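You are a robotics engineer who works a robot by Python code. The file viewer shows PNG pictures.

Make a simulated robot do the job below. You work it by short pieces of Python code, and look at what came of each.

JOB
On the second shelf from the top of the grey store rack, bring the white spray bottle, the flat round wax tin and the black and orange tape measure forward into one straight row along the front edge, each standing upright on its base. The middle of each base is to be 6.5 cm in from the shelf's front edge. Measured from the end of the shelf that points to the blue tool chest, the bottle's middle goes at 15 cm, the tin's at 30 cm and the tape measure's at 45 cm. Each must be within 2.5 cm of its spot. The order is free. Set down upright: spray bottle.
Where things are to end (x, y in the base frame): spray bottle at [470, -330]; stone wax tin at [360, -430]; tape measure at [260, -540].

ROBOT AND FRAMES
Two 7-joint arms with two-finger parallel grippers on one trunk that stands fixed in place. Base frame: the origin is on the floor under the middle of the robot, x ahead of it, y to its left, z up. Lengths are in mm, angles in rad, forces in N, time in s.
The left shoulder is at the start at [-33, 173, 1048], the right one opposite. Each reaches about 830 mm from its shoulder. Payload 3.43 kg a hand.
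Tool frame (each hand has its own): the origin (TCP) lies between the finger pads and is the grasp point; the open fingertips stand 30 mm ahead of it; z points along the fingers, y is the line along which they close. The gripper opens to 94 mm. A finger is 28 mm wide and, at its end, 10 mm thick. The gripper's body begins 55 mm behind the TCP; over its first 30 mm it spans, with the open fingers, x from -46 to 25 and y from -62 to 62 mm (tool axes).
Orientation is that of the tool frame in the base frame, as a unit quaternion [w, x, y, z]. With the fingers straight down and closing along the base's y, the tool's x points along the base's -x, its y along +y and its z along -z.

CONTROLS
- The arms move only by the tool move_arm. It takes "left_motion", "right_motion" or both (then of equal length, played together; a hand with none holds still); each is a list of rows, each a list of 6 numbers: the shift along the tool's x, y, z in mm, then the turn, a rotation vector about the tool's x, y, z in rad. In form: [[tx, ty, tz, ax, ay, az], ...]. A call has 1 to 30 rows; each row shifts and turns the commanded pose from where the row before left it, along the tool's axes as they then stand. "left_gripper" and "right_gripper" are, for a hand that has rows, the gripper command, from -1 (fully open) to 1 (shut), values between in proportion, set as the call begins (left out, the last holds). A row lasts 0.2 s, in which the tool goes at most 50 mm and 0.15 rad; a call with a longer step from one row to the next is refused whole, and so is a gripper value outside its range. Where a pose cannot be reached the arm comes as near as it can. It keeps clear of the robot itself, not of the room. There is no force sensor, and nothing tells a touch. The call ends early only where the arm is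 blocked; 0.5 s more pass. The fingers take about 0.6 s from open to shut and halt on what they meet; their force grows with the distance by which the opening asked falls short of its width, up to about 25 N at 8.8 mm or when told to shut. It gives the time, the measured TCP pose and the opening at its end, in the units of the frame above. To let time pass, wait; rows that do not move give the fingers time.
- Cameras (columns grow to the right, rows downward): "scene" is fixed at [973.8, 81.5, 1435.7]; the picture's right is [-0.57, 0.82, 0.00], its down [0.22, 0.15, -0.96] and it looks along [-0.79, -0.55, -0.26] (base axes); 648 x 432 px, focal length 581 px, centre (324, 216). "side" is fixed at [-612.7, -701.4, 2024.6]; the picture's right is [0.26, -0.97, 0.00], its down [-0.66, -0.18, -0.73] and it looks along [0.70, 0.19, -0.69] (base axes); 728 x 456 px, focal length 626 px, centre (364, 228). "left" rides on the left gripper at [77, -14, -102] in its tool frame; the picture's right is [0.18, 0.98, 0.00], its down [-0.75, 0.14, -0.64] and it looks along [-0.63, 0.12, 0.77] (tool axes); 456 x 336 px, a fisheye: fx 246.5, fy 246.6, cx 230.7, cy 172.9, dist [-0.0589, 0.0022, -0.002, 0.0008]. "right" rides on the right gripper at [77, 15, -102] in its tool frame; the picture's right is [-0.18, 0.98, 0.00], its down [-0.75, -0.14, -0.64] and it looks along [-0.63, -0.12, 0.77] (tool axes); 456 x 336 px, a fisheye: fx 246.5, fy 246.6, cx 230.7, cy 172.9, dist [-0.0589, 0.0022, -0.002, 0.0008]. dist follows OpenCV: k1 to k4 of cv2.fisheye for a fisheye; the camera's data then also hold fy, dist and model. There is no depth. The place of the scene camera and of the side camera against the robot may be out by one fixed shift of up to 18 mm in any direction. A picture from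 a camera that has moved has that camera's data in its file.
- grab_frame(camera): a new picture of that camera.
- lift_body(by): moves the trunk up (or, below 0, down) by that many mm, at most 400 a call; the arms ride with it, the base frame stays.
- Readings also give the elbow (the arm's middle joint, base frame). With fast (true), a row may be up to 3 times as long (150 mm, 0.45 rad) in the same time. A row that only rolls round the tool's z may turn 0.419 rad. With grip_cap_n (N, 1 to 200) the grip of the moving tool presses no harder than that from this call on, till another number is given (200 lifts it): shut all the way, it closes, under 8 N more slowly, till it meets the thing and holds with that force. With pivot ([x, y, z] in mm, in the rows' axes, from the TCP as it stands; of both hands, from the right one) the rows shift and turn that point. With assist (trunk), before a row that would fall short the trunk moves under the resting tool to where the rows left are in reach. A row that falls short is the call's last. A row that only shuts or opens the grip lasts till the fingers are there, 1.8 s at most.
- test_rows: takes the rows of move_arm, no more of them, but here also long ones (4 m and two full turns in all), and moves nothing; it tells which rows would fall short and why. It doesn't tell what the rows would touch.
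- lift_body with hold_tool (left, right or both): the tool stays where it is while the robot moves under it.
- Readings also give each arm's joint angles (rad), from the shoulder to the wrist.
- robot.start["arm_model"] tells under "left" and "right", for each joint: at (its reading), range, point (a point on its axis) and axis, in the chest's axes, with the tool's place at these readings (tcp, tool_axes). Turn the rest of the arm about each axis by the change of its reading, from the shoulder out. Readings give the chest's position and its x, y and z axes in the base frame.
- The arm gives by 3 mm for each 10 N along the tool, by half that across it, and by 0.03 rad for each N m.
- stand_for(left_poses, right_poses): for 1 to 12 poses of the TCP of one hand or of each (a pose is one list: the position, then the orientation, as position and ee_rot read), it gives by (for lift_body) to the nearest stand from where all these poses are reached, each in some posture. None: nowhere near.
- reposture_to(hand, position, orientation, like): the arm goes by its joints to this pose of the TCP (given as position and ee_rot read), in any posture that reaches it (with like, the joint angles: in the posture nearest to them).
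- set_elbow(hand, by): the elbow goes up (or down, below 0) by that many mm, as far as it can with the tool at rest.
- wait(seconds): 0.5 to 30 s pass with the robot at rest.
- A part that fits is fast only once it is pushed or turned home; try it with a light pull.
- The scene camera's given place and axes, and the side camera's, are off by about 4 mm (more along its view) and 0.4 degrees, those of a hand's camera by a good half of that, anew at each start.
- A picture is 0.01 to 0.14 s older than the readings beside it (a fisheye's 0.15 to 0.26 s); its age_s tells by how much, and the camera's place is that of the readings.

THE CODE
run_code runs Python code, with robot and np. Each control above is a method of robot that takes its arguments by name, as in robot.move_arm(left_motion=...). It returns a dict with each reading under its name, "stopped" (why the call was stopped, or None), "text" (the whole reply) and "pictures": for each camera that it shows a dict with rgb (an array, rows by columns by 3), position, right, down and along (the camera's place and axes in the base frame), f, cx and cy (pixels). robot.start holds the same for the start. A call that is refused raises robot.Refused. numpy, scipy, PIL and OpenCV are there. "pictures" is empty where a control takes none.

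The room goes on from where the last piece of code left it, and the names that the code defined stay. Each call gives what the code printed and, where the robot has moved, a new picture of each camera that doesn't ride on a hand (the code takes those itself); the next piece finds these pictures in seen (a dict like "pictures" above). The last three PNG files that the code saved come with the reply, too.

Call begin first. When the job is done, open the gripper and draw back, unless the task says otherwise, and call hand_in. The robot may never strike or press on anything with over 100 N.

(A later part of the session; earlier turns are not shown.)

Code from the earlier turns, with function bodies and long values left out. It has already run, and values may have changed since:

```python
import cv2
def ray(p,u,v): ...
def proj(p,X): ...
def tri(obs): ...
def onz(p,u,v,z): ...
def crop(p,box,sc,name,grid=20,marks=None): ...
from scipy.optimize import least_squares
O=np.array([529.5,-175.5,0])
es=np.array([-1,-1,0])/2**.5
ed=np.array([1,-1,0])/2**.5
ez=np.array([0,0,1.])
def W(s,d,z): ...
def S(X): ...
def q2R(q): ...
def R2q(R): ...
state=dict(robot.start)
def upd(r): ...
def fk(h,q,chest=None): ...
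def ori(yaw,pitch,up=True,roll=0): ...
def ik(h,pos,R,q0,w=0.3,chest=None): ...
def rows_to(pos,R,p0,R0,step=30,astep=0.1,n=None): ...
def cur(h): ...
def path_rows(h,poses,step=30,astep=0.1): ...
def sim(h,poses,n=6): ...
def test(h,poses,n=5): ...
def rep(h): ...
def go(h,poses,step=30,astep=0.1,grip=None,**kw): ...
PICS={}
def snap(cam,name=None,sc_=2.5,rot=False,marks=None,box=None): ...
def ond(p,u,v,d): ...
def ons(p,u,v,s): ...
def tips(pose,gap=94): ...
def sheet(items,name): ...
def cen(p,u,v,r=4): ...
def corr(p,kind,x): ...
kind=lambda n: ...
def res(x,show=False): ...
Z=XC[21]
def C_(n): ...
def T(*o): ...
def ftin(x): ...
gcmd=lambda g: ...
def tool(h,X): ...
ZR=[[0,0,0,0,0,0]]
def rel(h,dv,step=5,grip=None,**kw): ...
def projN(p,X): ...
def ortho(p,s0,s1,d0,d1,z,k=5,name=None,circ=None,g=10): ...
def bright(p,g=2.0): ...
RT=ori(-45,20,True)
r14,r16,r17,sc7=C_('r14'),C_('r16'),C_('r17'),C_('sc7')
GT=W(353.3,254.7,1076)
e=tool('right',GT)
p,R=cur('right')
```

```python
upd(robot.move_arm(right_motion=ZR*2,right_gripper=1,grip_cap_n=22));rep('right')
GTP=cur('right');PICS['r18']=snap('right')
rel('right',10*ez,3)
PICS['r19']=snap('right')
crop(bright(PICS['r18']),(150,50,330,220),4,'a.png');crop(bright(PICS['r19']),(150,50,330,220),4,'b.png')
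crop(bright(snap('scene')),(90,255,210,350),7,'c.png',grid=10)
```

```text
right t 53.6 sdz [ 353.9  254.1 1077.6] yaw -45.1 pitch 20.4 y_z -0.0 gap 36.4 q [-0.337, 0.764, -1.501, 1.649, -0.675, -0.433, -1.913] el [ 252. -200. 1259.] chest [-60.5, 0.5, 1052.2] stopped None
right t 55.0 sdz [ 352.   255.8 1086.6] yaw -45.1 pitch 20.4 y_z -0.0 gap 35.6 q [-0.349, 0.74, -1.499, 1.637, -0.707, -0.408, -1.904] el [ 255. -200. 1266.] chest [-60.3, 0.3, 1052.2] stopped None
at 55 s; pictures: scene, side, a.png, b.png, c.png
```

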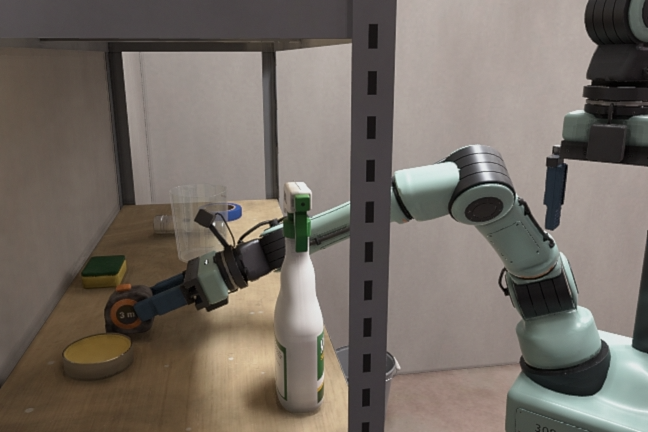

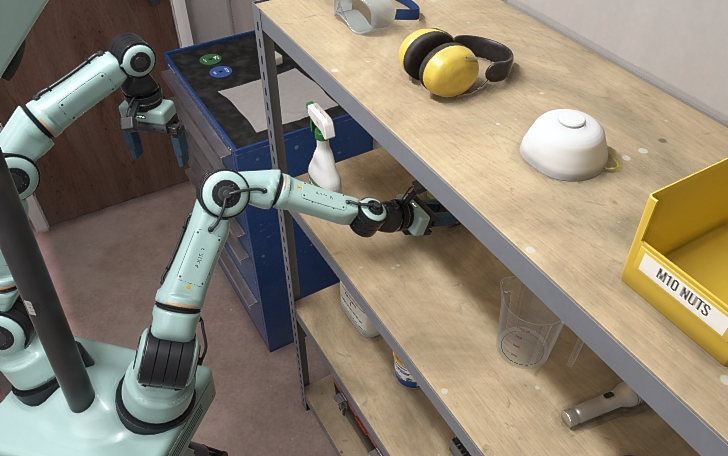

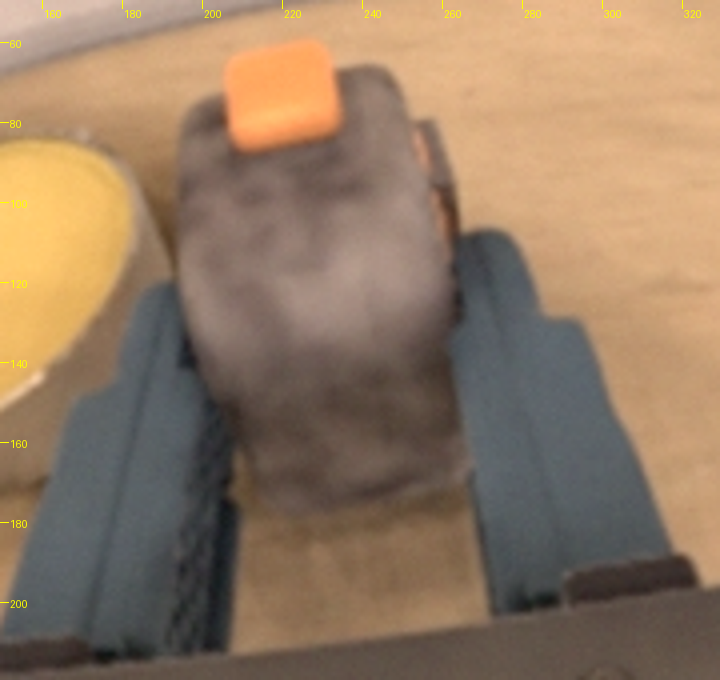

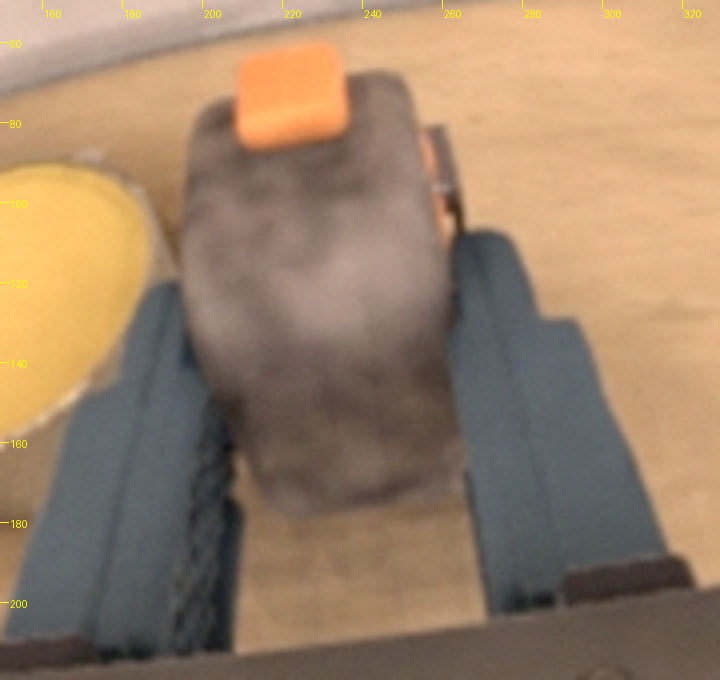

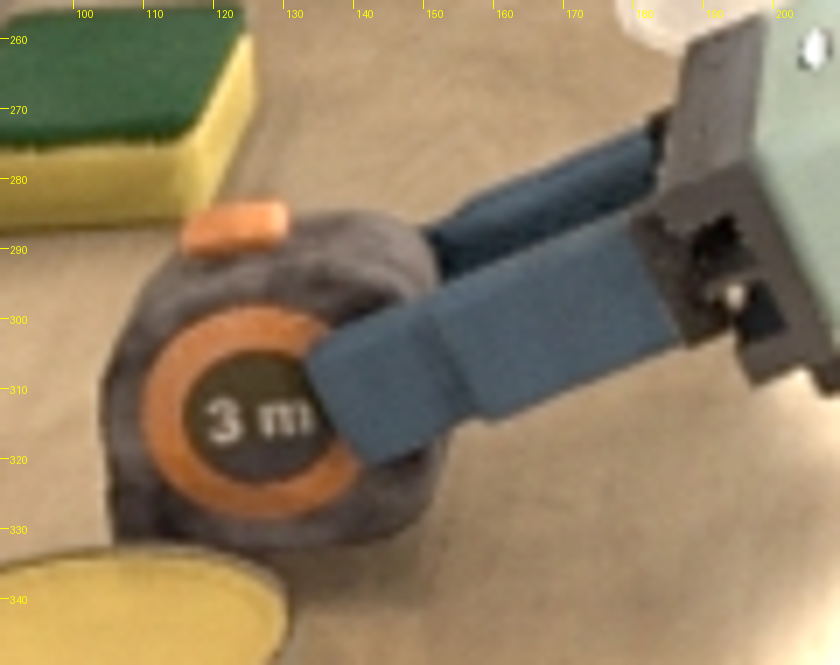

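```python
p,R=cur('right')
poses=[(W(400,190,1092),R),(W(452,100,1092),R),(W(452,21.5,1092),R)]
t=test('right',poses+[(W(452,21.5,1077),R),(W(452,-15,1095),R)])
sim('right',poses,2)
if 'every' in t:
    go('right',poses[:2],step=12)
    crop(bright(snap('right'),1.3),(150,50,330,220),4,'b.png')
```

```text
right hand would fall short: row 22, 23, 24, 25 (row 22: joint 4 at its end (1 is at the shoulder); short by 4.0 mm and 0.0 rad; the last pose is in reach with the trunk moved by -50.0 mm; with assist the robot looks for a place from which the rows are in reach)
[-0.44  0.71 -1.62  1.79 -0.68 -0.51 -1.97] 0.0 el [ 256. -217. 1280.] wr [ 376.   31. 1161.] tcp [ 376.  223. 1089.]
[-0.53  0.68 -1.73  1.93 -0.69 -0.59 -2.02] 0.0 el [ 260. -233. 1294.] wr [ 400.   -2. 1163.] tcp [ 400.  190. 1092.]
[-0.64  0.66 -1.89  2.1  -0.71 -0.71 -2.07] 0.0 el [ 261. -252. 1307.] wr [ 426.  -47. 1163.] tcp [ 426.  145. 1092.]
[-0.72  0.66 -2.05  2.25 -0.76 -0.84 -2.1 ] 0.0 el [ 263. -268. 1316.] wr [ 452.  -92. 1163.] tcp [ 452.  100. 1092.]
[-0.81  0.71 -2.18  2.39 -0.79 -0.91 -2.1 ] 0.0 el [ 248. -289. 1318.] wr [ 452. -131. 1163.] tcp [ 452.   61. 1092.]
[-0.87  0.78 -2.31  2.51 -0.85 -1.   -2.09] 0.0 el [ 231. -306. 1314.] wr [ 452. -171. 1163.] tcp [ 452.   22. 1092.]
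at 55 s; pictures: scene, side
```

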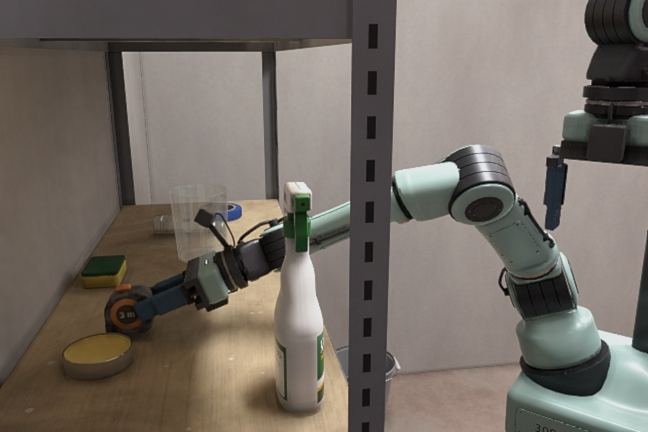

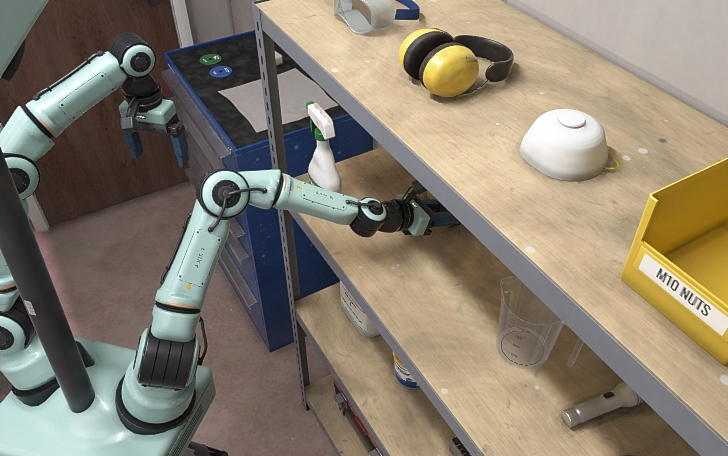

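```python
t=test('right',poses+[(W(452,21.5,1077),R),(W(452,15,1160),R)])
if 'every' in t:
    go('right',poses[:2],step=12)
    crop(bright(snap('right'),1.0),(150,50,330,220),4,'b.png')
```

```text
every row is in reach
err [ 2.  -0.1 -0.9] 0.15
right t 58.7 sdz [ 454.    99.9 1091.1] yaw -45.0 pitch 20.4 y_z 0.001 gap 35.6 q [-0.724, 0.648, -2.049, 2.257, -0.757, -0.833, -2.117] el [ 265. -268. 1318.] chest [-60.5, 0.4, 1052.2] stopped None
at 59 s; pictures: scene, side, b.png
```

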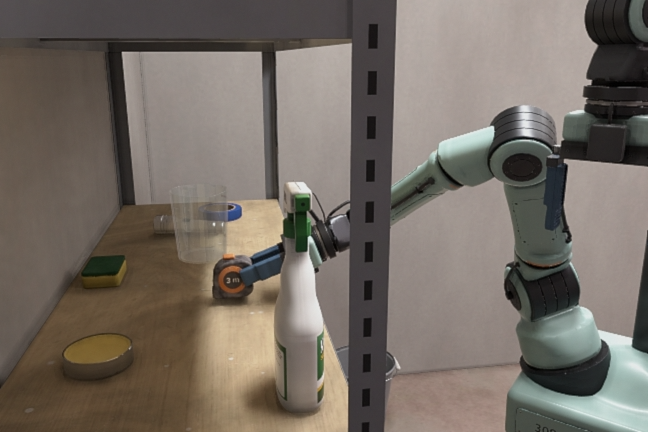

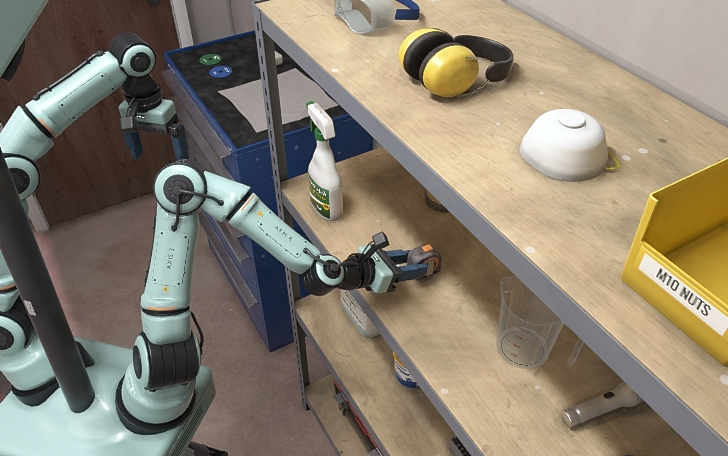

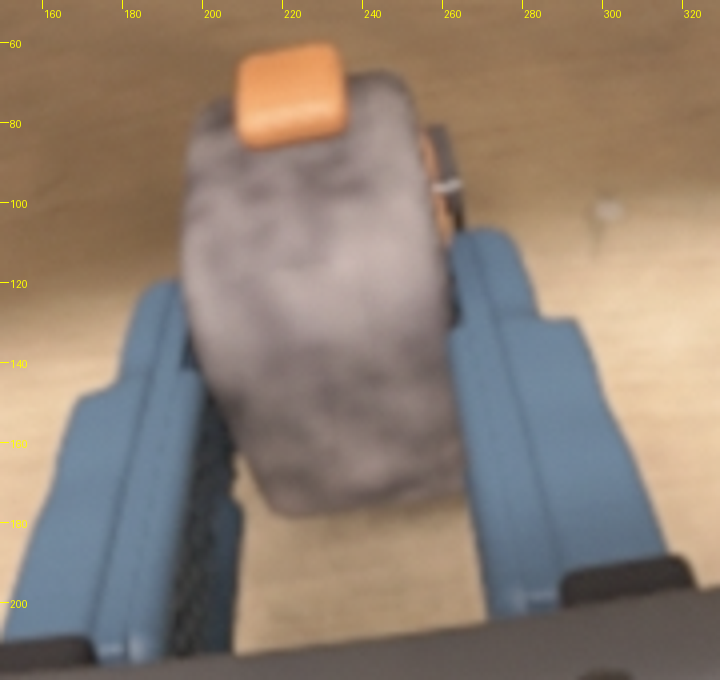

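```python
rel('right',W(452,22.5,1091)-cur('right')[0],10)
rel('right',(1081-cur('right')[0][2])*ez,3)
rel('right',(1077.2-cur('right')[0][2])*ez,1.5)
crop(snap('right'),(0,0,456,336),2,'b.png')
PICS['sd8']=snap('side');crop(C_('sd8'),(330,230,450,330),8,'c.png',marks=[W(451.5+a,65.5+b,Z) for a in(-18,18) for b in(-32,0,32)])
```

```text
right t 60.7 sdz [ 451.6   21.5 1092.3] yaw -45.2 pitch 20.3 y_z 0.003 gap 35.6 q [-0.913, 0.752, -2.313, 2.515, -0.827, -0.967, -2.124] el [ 237. -313. 1321.] chest [-60.5, 0.4, 1052.1] stopped None
right t 61.8 sdz [ 451.5   22.7 1078.4] yaw -45.2 pitch 20.3 y_z 0.002 gap 35.6 q [-0.876, 0.74, -2.258, 2.529, -0.777, -0.99, -2.168] el [ 240. -305. 1320.] chest [-60.5, 0.3, 1052.1] stopped None
right t 62.3 sdz [ 451.3   22.8 1078.1] yaw -45.2 pitch 20.3 y_z 0.002 gap 35.6 q [-0.874, 0.74, -2.257, 2.529, -0.775, -0.991, -2.169] el [ 239. -303. 1318.] chest [-60.5, 0.4, 1052.2] stopped None
at 62 s; pictures: scene, side, b.png, c.png
```

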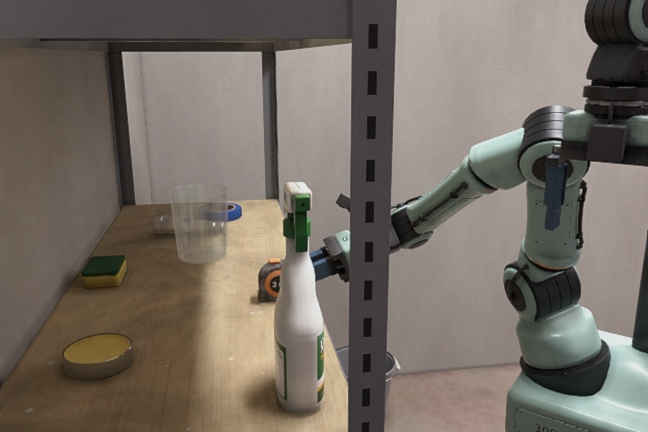

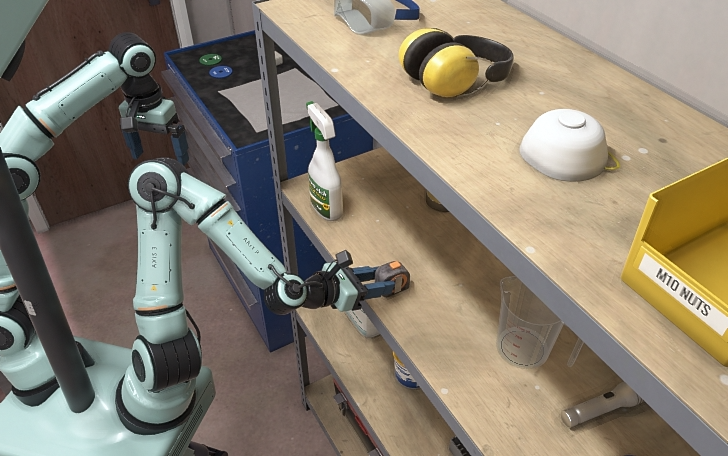

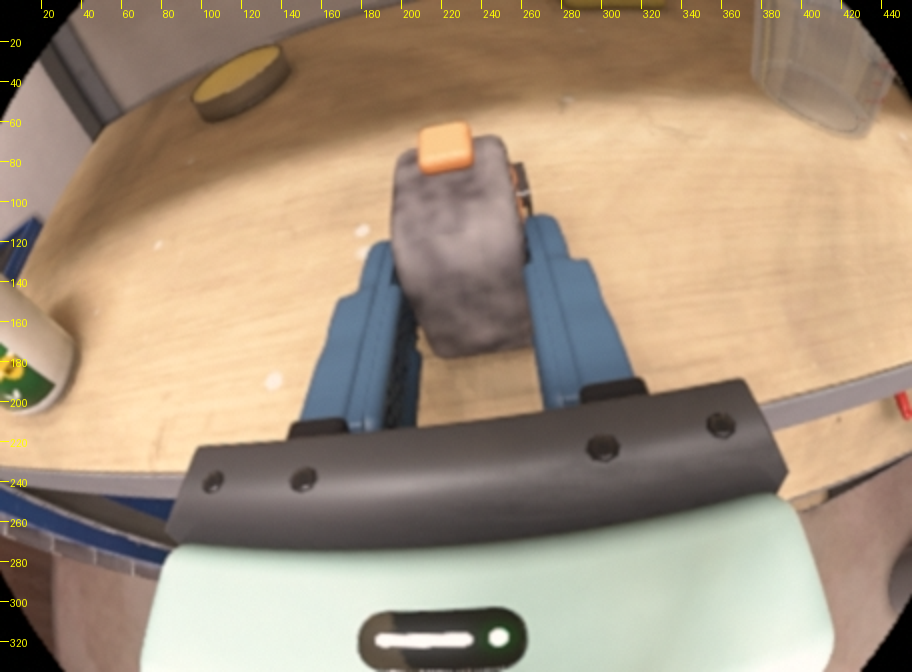

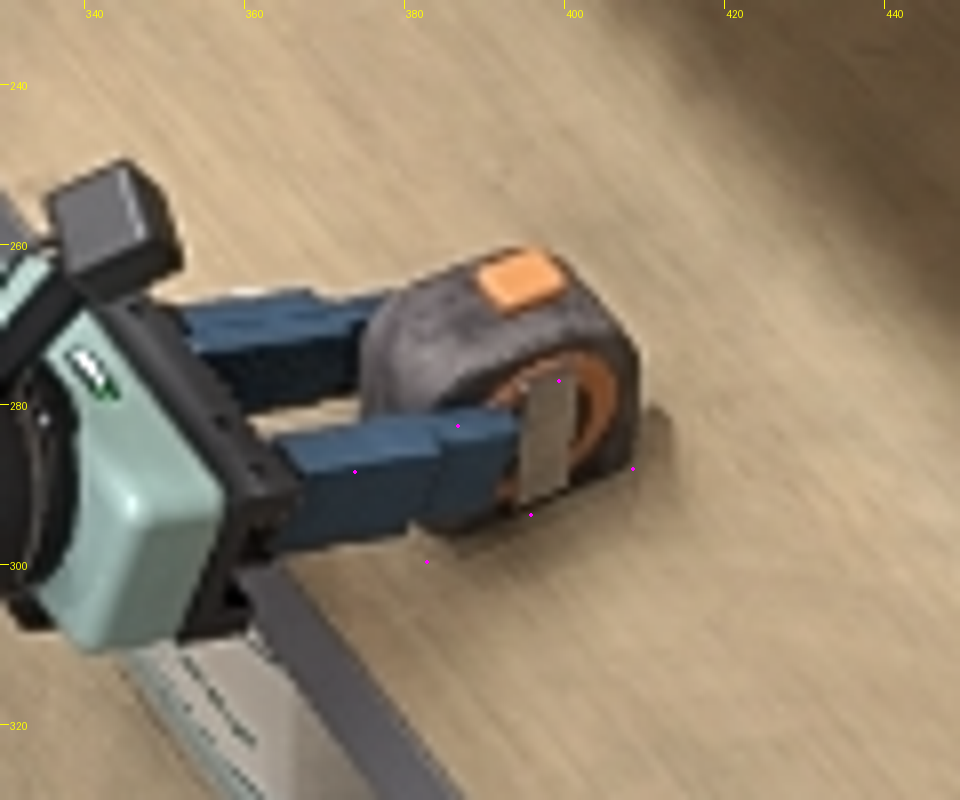

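```python
rel('right',-1*ez,1)
upd(robot.move_arm(right_motion=ZR*2,right_gripper=gcmd(44)));rep('right')
upd(robot.move_arm(right_motion=ZR*2,right_gripper=gcmd(70)));rep('right')
rel('right',75*ez-4*ed,12)
PICS['r20']=snap('right');crop(PICS['r20'],(0,0,456,336),2,'b.png')
PICS['sd8']=snap('side');crop(C_('sd8'),(330,230,450,330),8,'c.png',marks=[W(451.5+a,65.5+b,Z) for a in(-18,18) for b in(-32,0,32)])
```

```text
right t 62.7 sdz [ 451.3   21.4 1078.9] yaw -45.3 pitch 20.0 y_z 0.001 gap 35.6 q [-0.869, 0.738, -2.251, 2.536, -0.761, -1.002, -2.18] el [ 241. -300. 1320.] chest [-60.5, 0.4, 1052.2] stopped None
right t 63.4 sdz [ 452.1   21.9 1077. ] yaw -44.9 pitch 20.2 y_z -0.002 gap 43.7 q [-0.869, 0.731, -2.253, 2.532, -0.777, -1.004, -2.178] el [ 244. -302. 1319.] chest [-60.5, 0.5, 1052.1] stopped None
right t 64.2 sdz [ 452.1   21.8 1077. ] yaw -44.9 pitch 20.2 y_z -0.002 gap 69.7 q [-0.869, 0.731, -2.253, 2.532, -0.775, -1.004, -2.178] el [ 244. -302. 1319.] chest [-60.5, 0.5, 1052.1] stopped None
right t 66.1 sdz [ 452.5   16.8 1151.8] yaw -44.9 pitch 20.4 y_z -0.001 gap 69.7 q [-1.063, 0.806, -2.539, 2.409, -1.103, -0.885, -1.871] el [ 234. -351. 1326.] chest [-61.0, 0.5, 1051.7] stopped None
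at 66 s; pictures: scene, side, b.png, c.png
```

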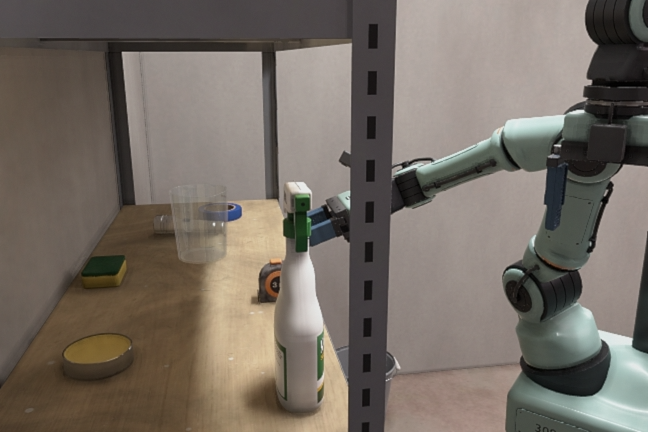

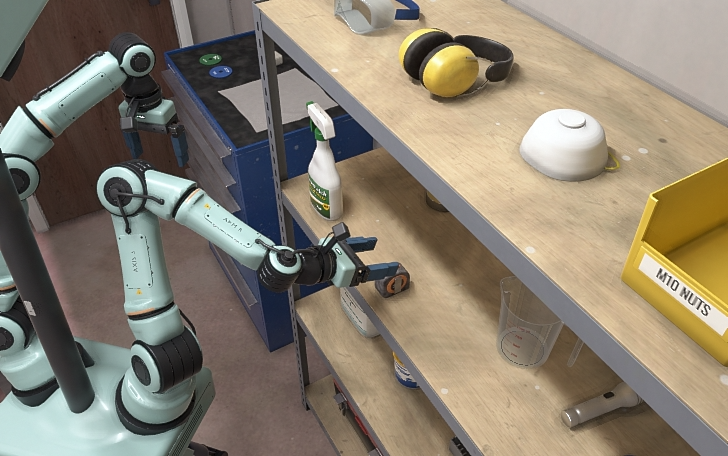

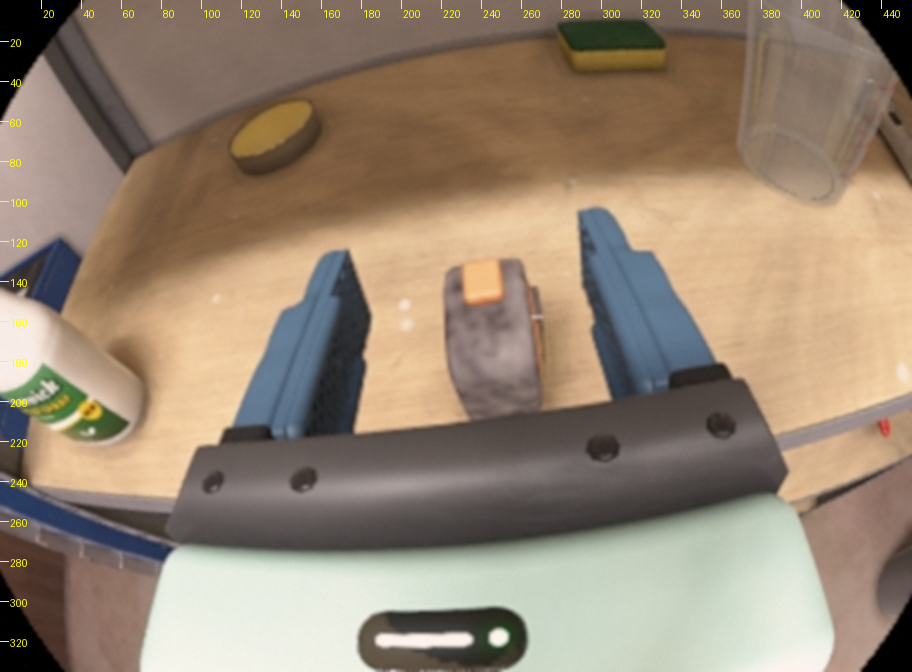

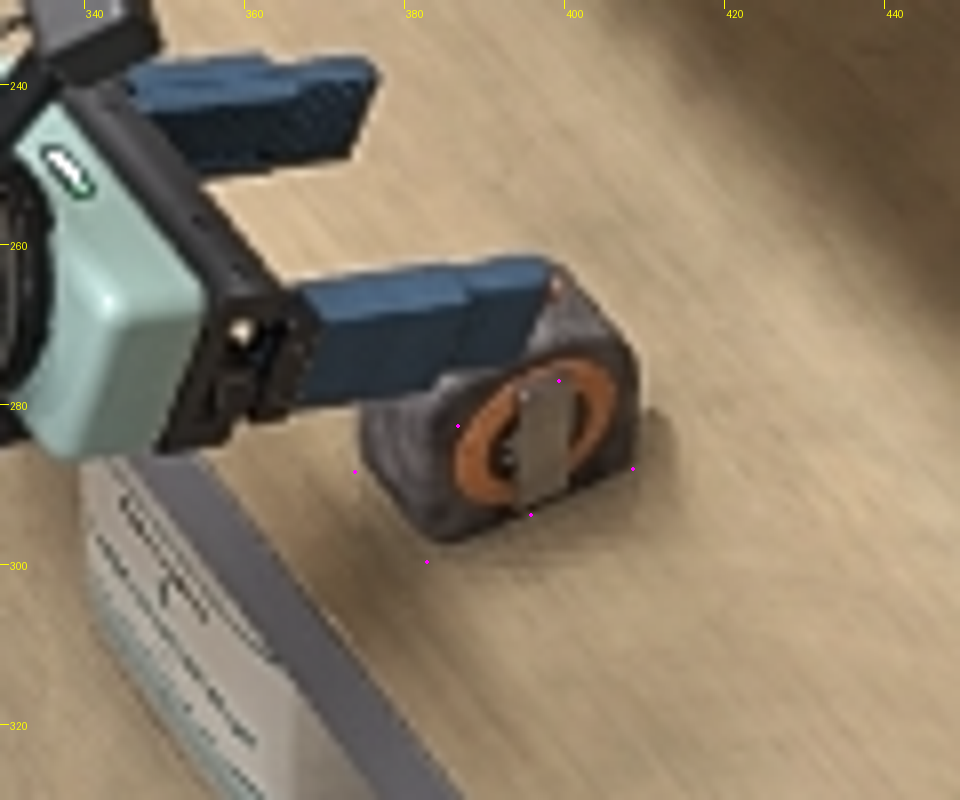

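```python
def clear(h='right'):
    t,R,pts=fk(h,state[h+'_joint angles']);el,wr=pts[3],pts[5]
    seg=[(el+(wr-el)*a,52) for a in np.linspace(0,1,15)]+[(wr+(t-wr)*a,48) for a in np.linspace(0,.55,6)]
    seg+=[(t+R@[0,y,z],25) for y in(-50,50) for z in(-55,-75,-95)]+[(t+R@[85,15,-112],22)]
    B=[(W(151.5+a,65.5,z),28) for a in(-27,0,27) for z in(1050,1080,1110,1130)]+[(W(151.5,65.5,z),r) for z,r in[(1160,36),(1190,24),(1220,16),(1250,16)]]+[(W(151.5+a,65.5,1282),20) for a in(-45,-15,18)]
    db=min(np.linalg.norm(a-b)-r-q for a,r in seg for b,q in B)
    dt=min(np.linalg.norm(a-W(451.5,65.5,1066))-r-42 for a,r in seg)
    print('   clearance bottle',round(db),'tape',round(dt),'wrist',S(wr).round())
RN=ori(-34,35,True);hN=RN[:,2];hh=np.array([hN[0],hN[1],0]);hh/=np.linalg.norm(hh)
TIN=W(272.5,333,0);GN=TIN-17*hh+1063*ez
poses=[(W(440,110,1170),ori(-42,28,True)),(W(370,180,1150),ori(-36,33,True)),(GN-100*hh+50*ez,RN)]
t=test('right',poses+[(GN-60*hh,RN),(GN,RN),(GN+15*ez,RN),(W(305,49,1078),RN),(W(305,49,1063),RN)])
if 'every' in t:
    go('right',poses[:1],step=20,grip=-1);clear()
    go('right',poses[1:2],step=20);clear()
```

```text
Traceback (most recent call last):
  File "code39", line 13, in <module>
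    t=test('right',poses+[(GN-60*hh,RN),(GN,RN),(GN+15*ez,RN),(W(305,49,1078),RN),(W(305,49,1063),RN)])
  File "code9", line 6, in test
    t=robot.test_rows(**{h+'_motion':big})['text'];print(t);return t
      ~~~~~~~~~~~~~~~^^^^^^^^^^^^^^^^^^^^^
Refused: the rows must be a list of 1 to 30 entries
at 66 s; pictures: none, as the robot has not moved
```

```python
t=test('right',poses+[(GN-60*hh,RN),(GN,RN),(GN+15*ez,RN),(W(305,49,1078),RN),(W(305,49,1063),RN)],n=3)
if 'every' in t:
    go('right',poses[:1],step=20,grip=-1);clear()
    go('right',poses[1:2],step=20);clear()
```

```text
every row is in reach
err [-0.3  0.9  1.2] 0.44
right t 67.6 sdz [ 439.7  110.9 1171.2] yaw -42.2 pitch 27.7 y_z -0.002 gap 93.4 q [-0.955, 0.611, -2.293, 1.99, -1.428, -0.672, -1.52] el [ 281. -308. 1340.] chest [-61.0, 0.7, 1051.7] stopped None
   clearance bottle 169 tape 63 wrist [ 447.  -70. 1267.]
err [ 0.3 -0.6 -0.3] 0.38
right t 69.3 sdz [ 370.3  179.4 1149.7] yaw -35.8 pitch 33.3 y_z -0.003 gap 93.4 q [-0.693, 0.581, -1.899, 1.709, -1.641, -0.621, -1.251] el [ 285. -262. 1317.] chest [-60.8, 0.5, 1051.7] stopped None
   clearance bottle 115 tape 66 wrist [ 396.   11. 1262.]
at 69 s; pictures: scene, side
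```

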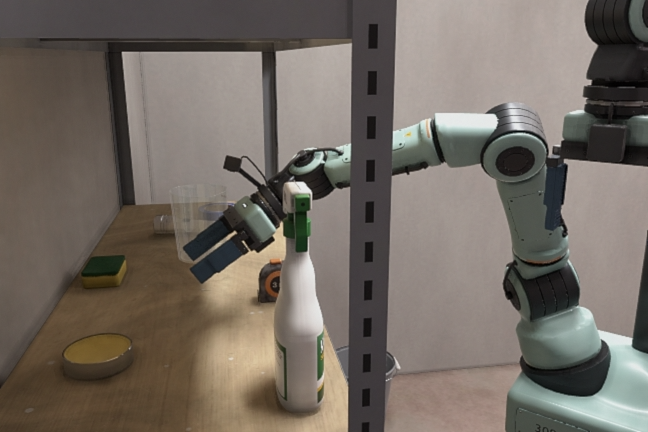

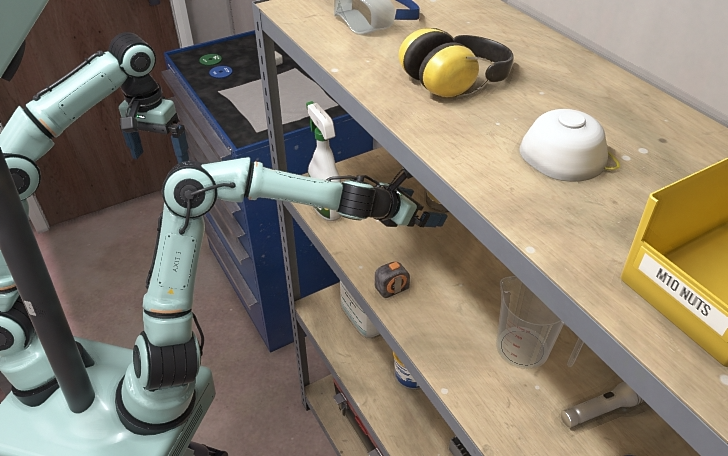

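```python
mid=(cur('right')[0]+poses[2][0])/2
go('right',[(mid,RN)],step=15,grip=-1,grip_cap_n=200);clear()
go('right',poses[2:],step=15);clear()
PICS['r21']=snap('right');crop(bright(PICS['r21'],1.6),(130,50,340,210),5,'a.png')
ortho(bright(C_('r21'),1.6),210,340,265,400,Z+23,7,'b.png',circ=[(272.5,333,45)]);
```

```text
err [-1.4 -0.6  0.2] 0.49
right t 70.6 sdz [ 331.2  198.1 1131.5] yaw -34.4 pitch 34.8 y_z 0.008 gap 93.4 q [-0.602, 0.642, -1.773, 1.634, -1.655, -0.609, -1.18] el [ 268. -246. 1305.] chest [-60.8, 0.6, 1051.7] stopped None
   clearance bottle 84 tape 80 wrist [ 361.   33. 1249.]
err [-0.6  1.3 -1.7] 0.3
right t 71.8 sdz [ 294.2  219.4 1111.3] yaw -33.9 pitch 35.1 y_z -0.005 gap 93.4 q [-0.515, 0.717, -1.669, 1.552, -1.639, -0.585, -1.089] el [ 249. -230. 1279.] chest [-60.9, 0.5, 1051.7] stopped None
   clearance bottle 60 tape 95 wrist [ 327.   55. 1231.]
at 72 s; pictures: scene, side, a.png, b.png
```

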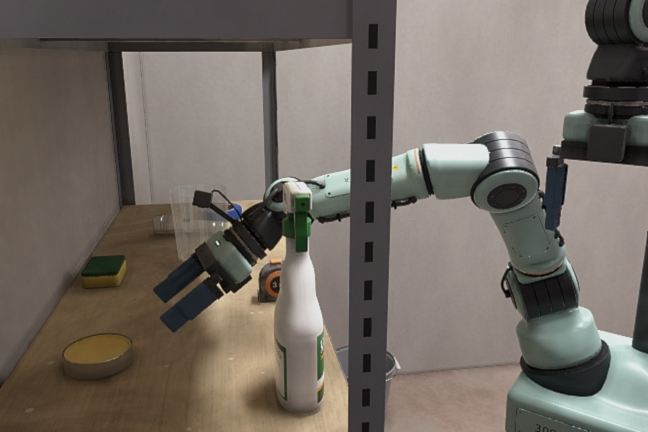

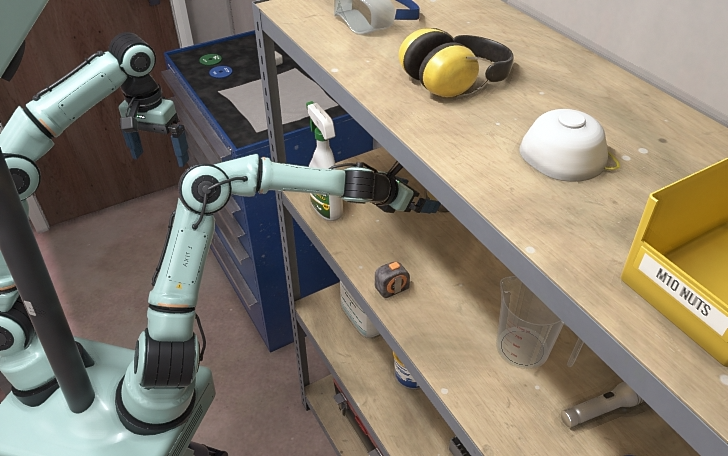

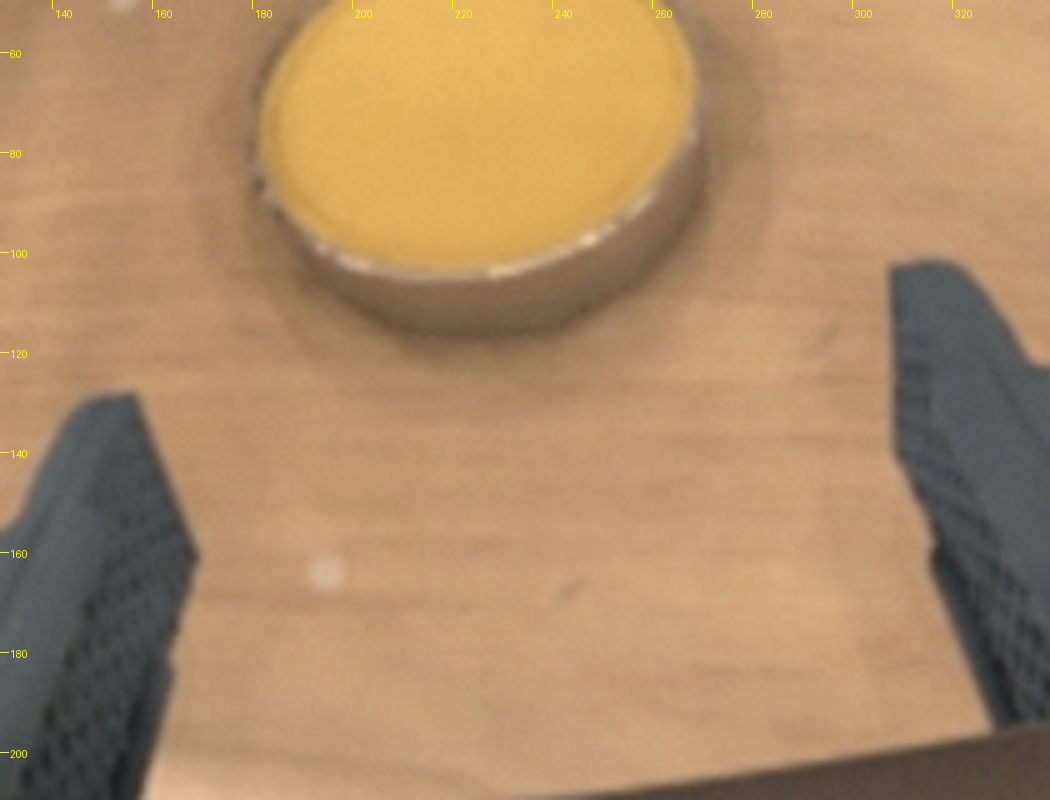

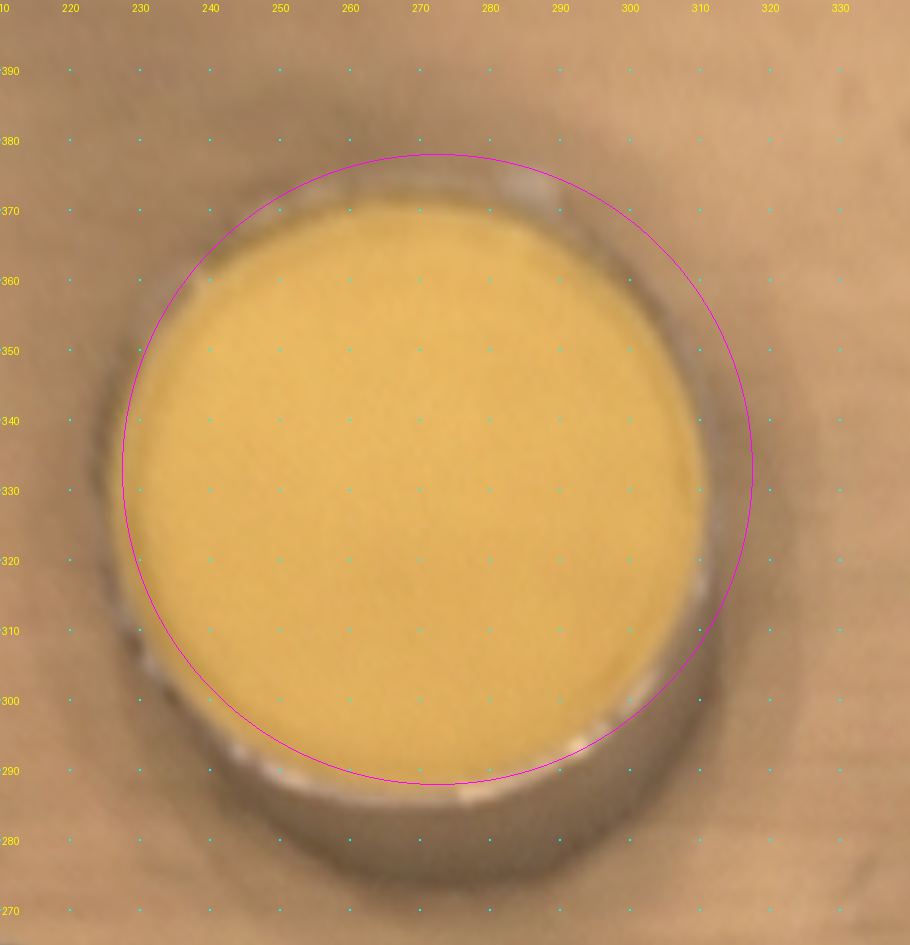

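```python
def tinfit(p,c0,z=None,show=None):
    z=Z+22 if z is None else z
    k=4;H=60
    ss,dd=np.meshgrid(c0[0]-H+np.arange(2*H*k)/k,c0[1]-H+np.arange(2*H*k)/k)
    u,v=projN(p,O+ss[...,None]*es+dd[...,None]*ed+z*ez)
    im=cv2.remap(p['rgb'],u.astype('f4'),v.astype('f4'),cv2.INTER_CUBIC).astype(float)
    im=cv2.GaussianBlur(im,(0,0),2)
    f=(im[...,1]-im[...,2])/(im[...,1]+1)
    pts=[]
    fin=np.median(f[H*k-40:H*k+40,H*k-40:H*k+40])
    for a in np.radians(np.arange(0,360,4)):
        r=np.arange(28,56,.25);x=(H+r*np.cos(a))*k;y=(H+r*np.sin(a))*k
        pr=cv2.remap(f.astype('f4'),x[None].astype('f4'),y[None].astype('f4'),cv2.INTER_LINEAR)[0]
        i=np.argmax(pr<fin*0.8)
        if i>0: pts.append((c0[0]+r[i]*np.cos(a),c0[1]+r[i]*np.sin(a)))
    pts=np.array(pts)
    r=least_squares(lambda x:np.hypot(*(pts-x[:2]).T)-x[2],[c0[0],c0[1],42],loss='cauchy',f_scale=.5)
    return r.x,float(np.median(abs(r.fun)))
for n in['r12','r13','r21']: print(n,tinfit(C_(n),(270,331)))
upd(robot.move_arm(right_motion=ZR,right_gripper=gcmd(70)))
upd(robot.move_arm(right_motion=ZR*2,right_gripper=-1));rep('right')
TIN=W(268.5,329.5,0);GN=TIN-17*hh+1063.5*ez
go('right',[(GN-55*hh+6*ez,RN)],step=10);clear()
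PICS['r22']=snap('right');c,e=tinfit(C_('r22'),(269,330));print(c,e,'tool',tool('right',W(c[0],c[1],Z+22)))
crop(bright(PICS['r22'],1.6),(130,20,340,190),5,'a.png')
crop(bright(snap('scene'),1.6),(50,270,230,400),5,'b.png')
```

```text
r12 (array([270.9 , 335.54,  43.42]), 0.45531646039062323)
r13 (array([270.94, 331.16,  42.46]), 0.3328312076976907)
r21 (array([267.83, 330.8 ,  42.51]), 0.15064747009185098)
right t 73.1 sdz [ 293.9  219.4 1111.5] yaw -33.8 pitch 35.1 y_z -0.004 gap 93.5 q [-0.515, 0.717, -1.669, 1.552, -1.639, -0.585, -1.089] el [ 249. -230. 1279.] chest [-60.9, 0.5, 1051.7] stopped None
err [ 1.6 -0.   0.7] 0.3
right t 74.8 sdz [ 283.8  258.8 1070.2] yaw -33.9 pitch 35.1 y_z -0.005 gap 93.5 q [-0.311, 0.801, -1.504, 1.414, -1.553, -0.564, -1.091] el [ 249. -193. 1248.] chest [-60.8, 0.4, 1051.7] stopped None
   clearance bottle 64 tape 91 wrist [ 316.   94. 1188.]
[271.7  330.33  42.06] 0.14913630882318074 tool [26.73  1.73 69.88]
at 75 s; pictures: scene, side, a.png, b.png
```

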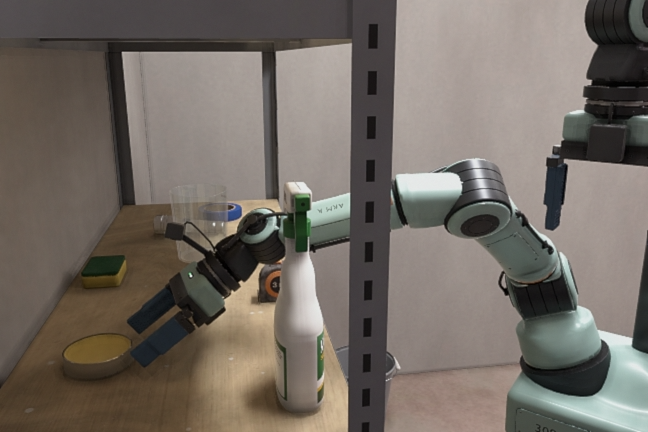

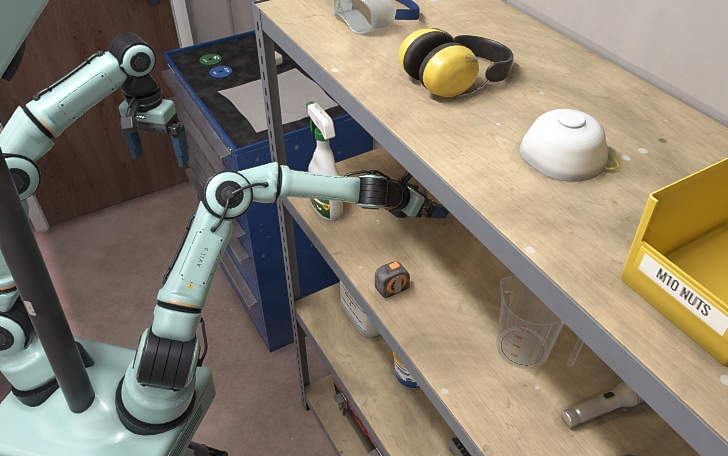

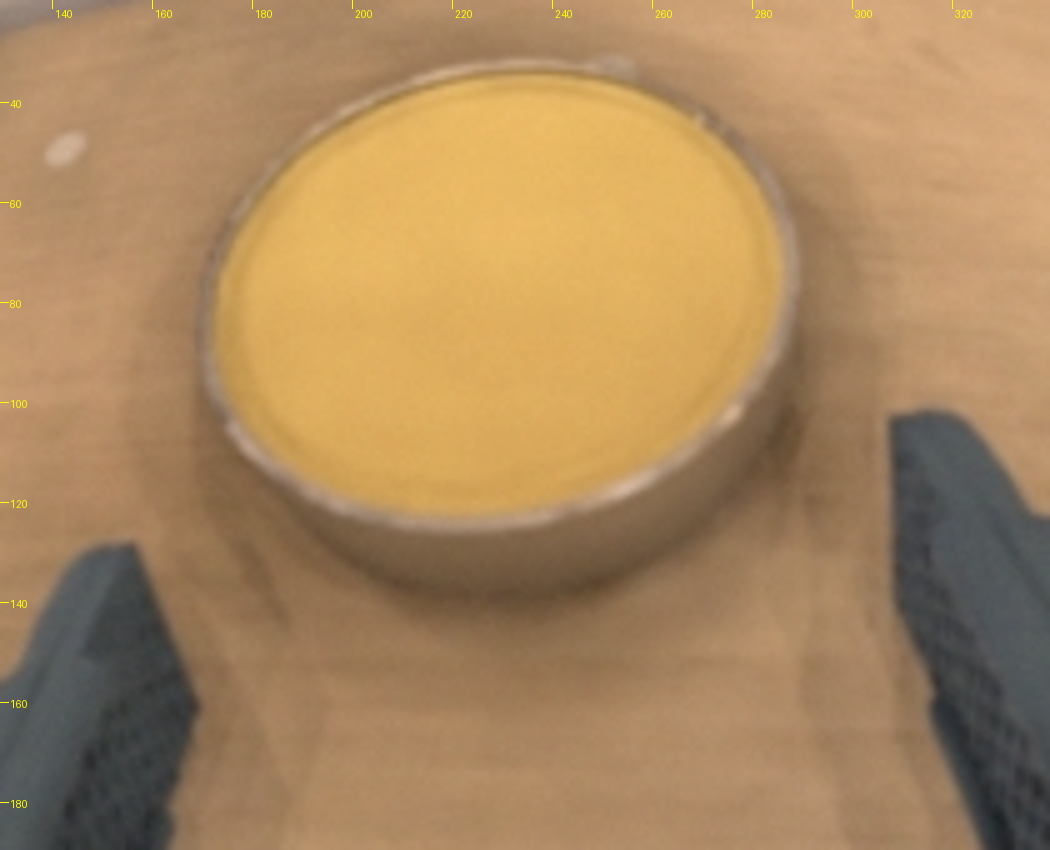

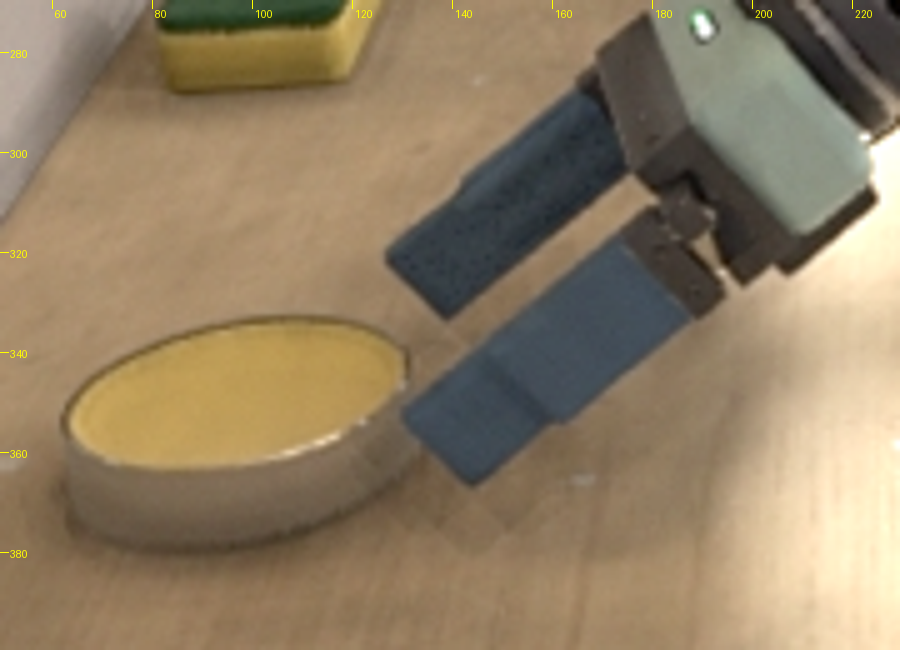

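```python
def tinmeas(name):
    global c
    PICS[name]=snap('right');p=C_(name);c,e=tinfit(p,c[:2]);X=W(c[0],c[1],Z+22);t=tool('right',X)
    fw=(X-cur('right')[0])@hh
    print('   tin',c,round(e,2),'y off',round(t[1]-0.85,2),'ahead',round(fw,1));return t[1]-0.85,fw
yo,fw=tinmeas('r22')
R=cur('right')[1]
rel('right',22*hh-5.5*ez+yo*R[:,1],5);yo,fw=tinmeas('r23')
crop(bright(PICS['r23'],1.6),(130,30,340,200),5,'a.png')
crop(bright(snap('scene'),1.6),(50,290,200,400),6,'b.png')
```

```text
tin [271.72 330.31  42.07] 0.16 y off 0.89 ahead 72.5
right t 76.2 sdz [ 279.8  280.9 1065.5] yaw -33.7 pitch 35.2 y_z -0.005 gap 93.5 q [-0.22, 0.85, -1.477, 1.295, -1.58, -0.586, -1.0] el [ 246. -172. 1230.] chest [-60.9, 0.5, 1051.7] stopped None
   tin [269.87 331.63  43.13] 0.11 y off -0.77 ahead 51.7
at 76 s; pictures: scene, side, a.png, b.png
```

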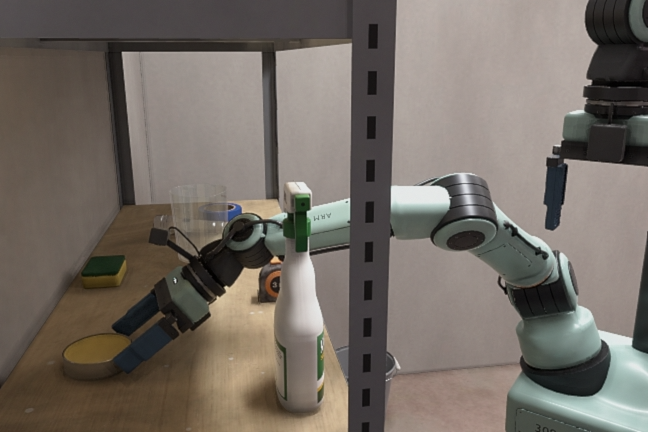

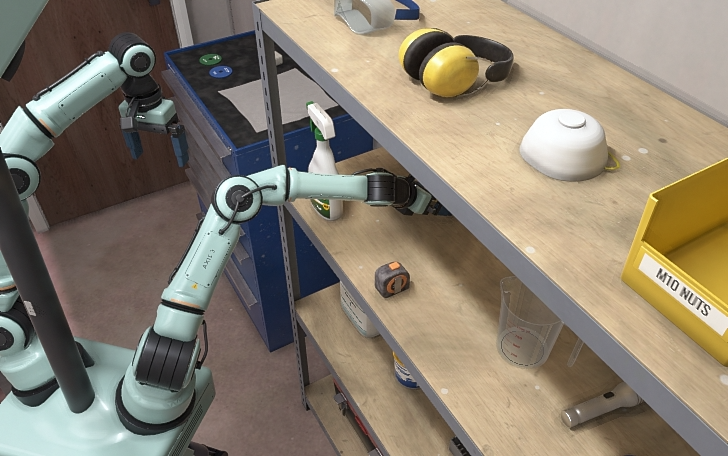

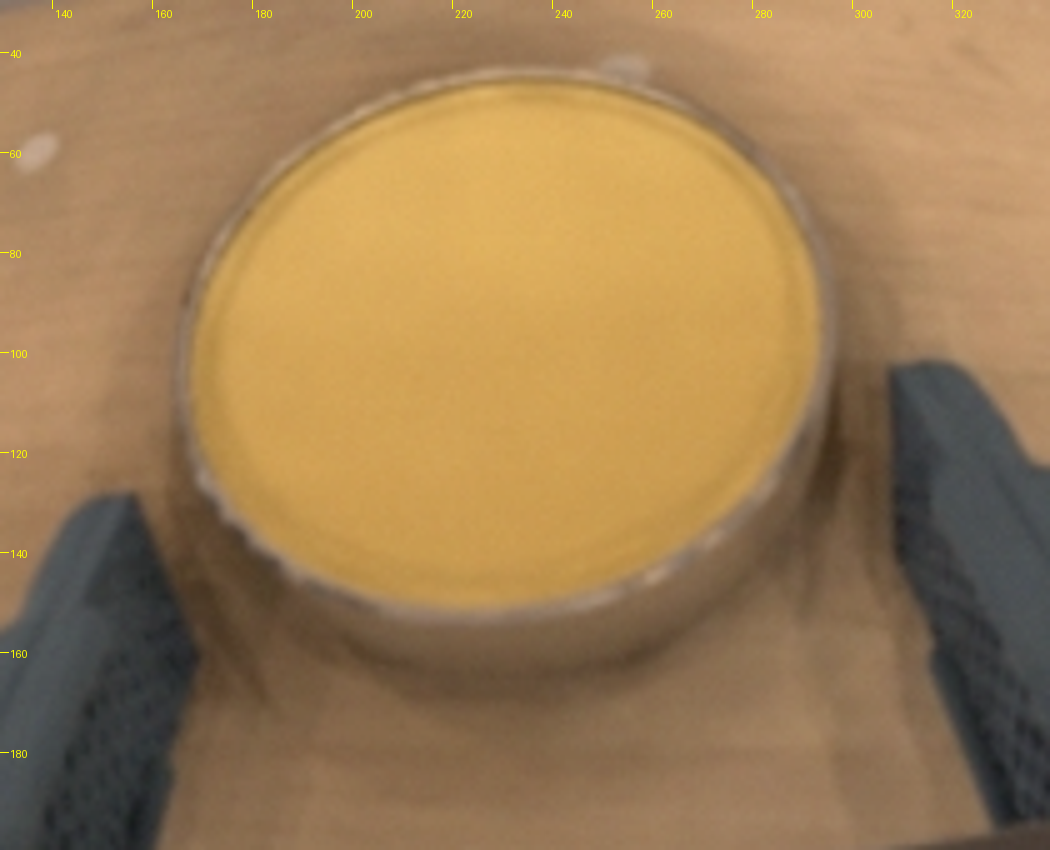

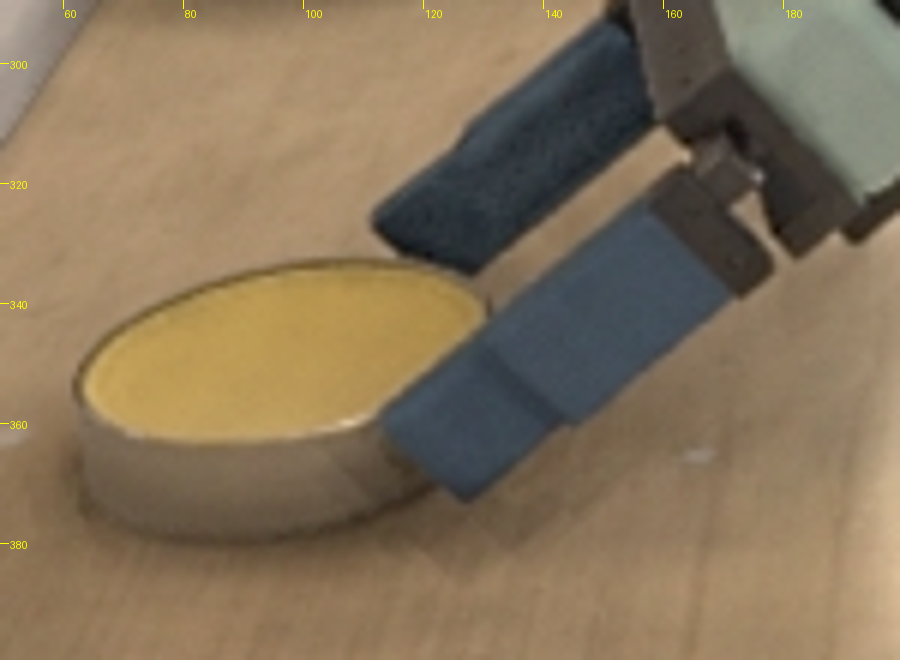

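```python
R=cur('right')[1]
rel('right',13*hh-1*ez+yo*0.8*R[:,1],4);yo,fw=tinmeas('r24')
crop(bright(PICS['r24'],1.6),(130,40,340,210),4,'a.png')
if abs(yo)<2.5:
    rel('right',11*hh+yo*0.8*R[:,1],3);yo,fw=tinmeas('r25')
    crop(bright(PICS['r25'],1.6),(130,40,340,210),4,'b.png')
crop(bright(snap('scene'),1.6),(50,290,200,400),6,'c.png');clear()
```

```text
right t 77.5 sdz [ 276.4  292.7 1065.1] yaw -33.6 pitch 35.2 y_z -0.004 gap 93.5 q [-0.168, 0.88, -1.47, 1.213, -1.604, -0.606, -0.932] el [ 251. -165. 1217.] chest [-60.9, 0.5, 1051.7] stopped None
   tin [269.84 331.44  43.33] 0.1 y off 0.3 ahead 39.3
right t 78.7 sdz [ 275.8  304.1 1064.3] yaw -33.7 pitch 35.2 y_z -0.005 gap 93.5 q [-0.126, 0.902, -1.468, 1.143, -1.625, -0.621, -0.873] el [ 250. -156. 1209.] chest [-60.9, 0.4, 1051.7] stopped None
   tin [269.93 331.77  42.92] 0.13 y off -1.26 ahead 28.3
   clearance bottle 48 tape 103 wrist [ 307.  138. 1183.]
at 79 s; pictures: scene, side, a.png, b.png, c.png
```

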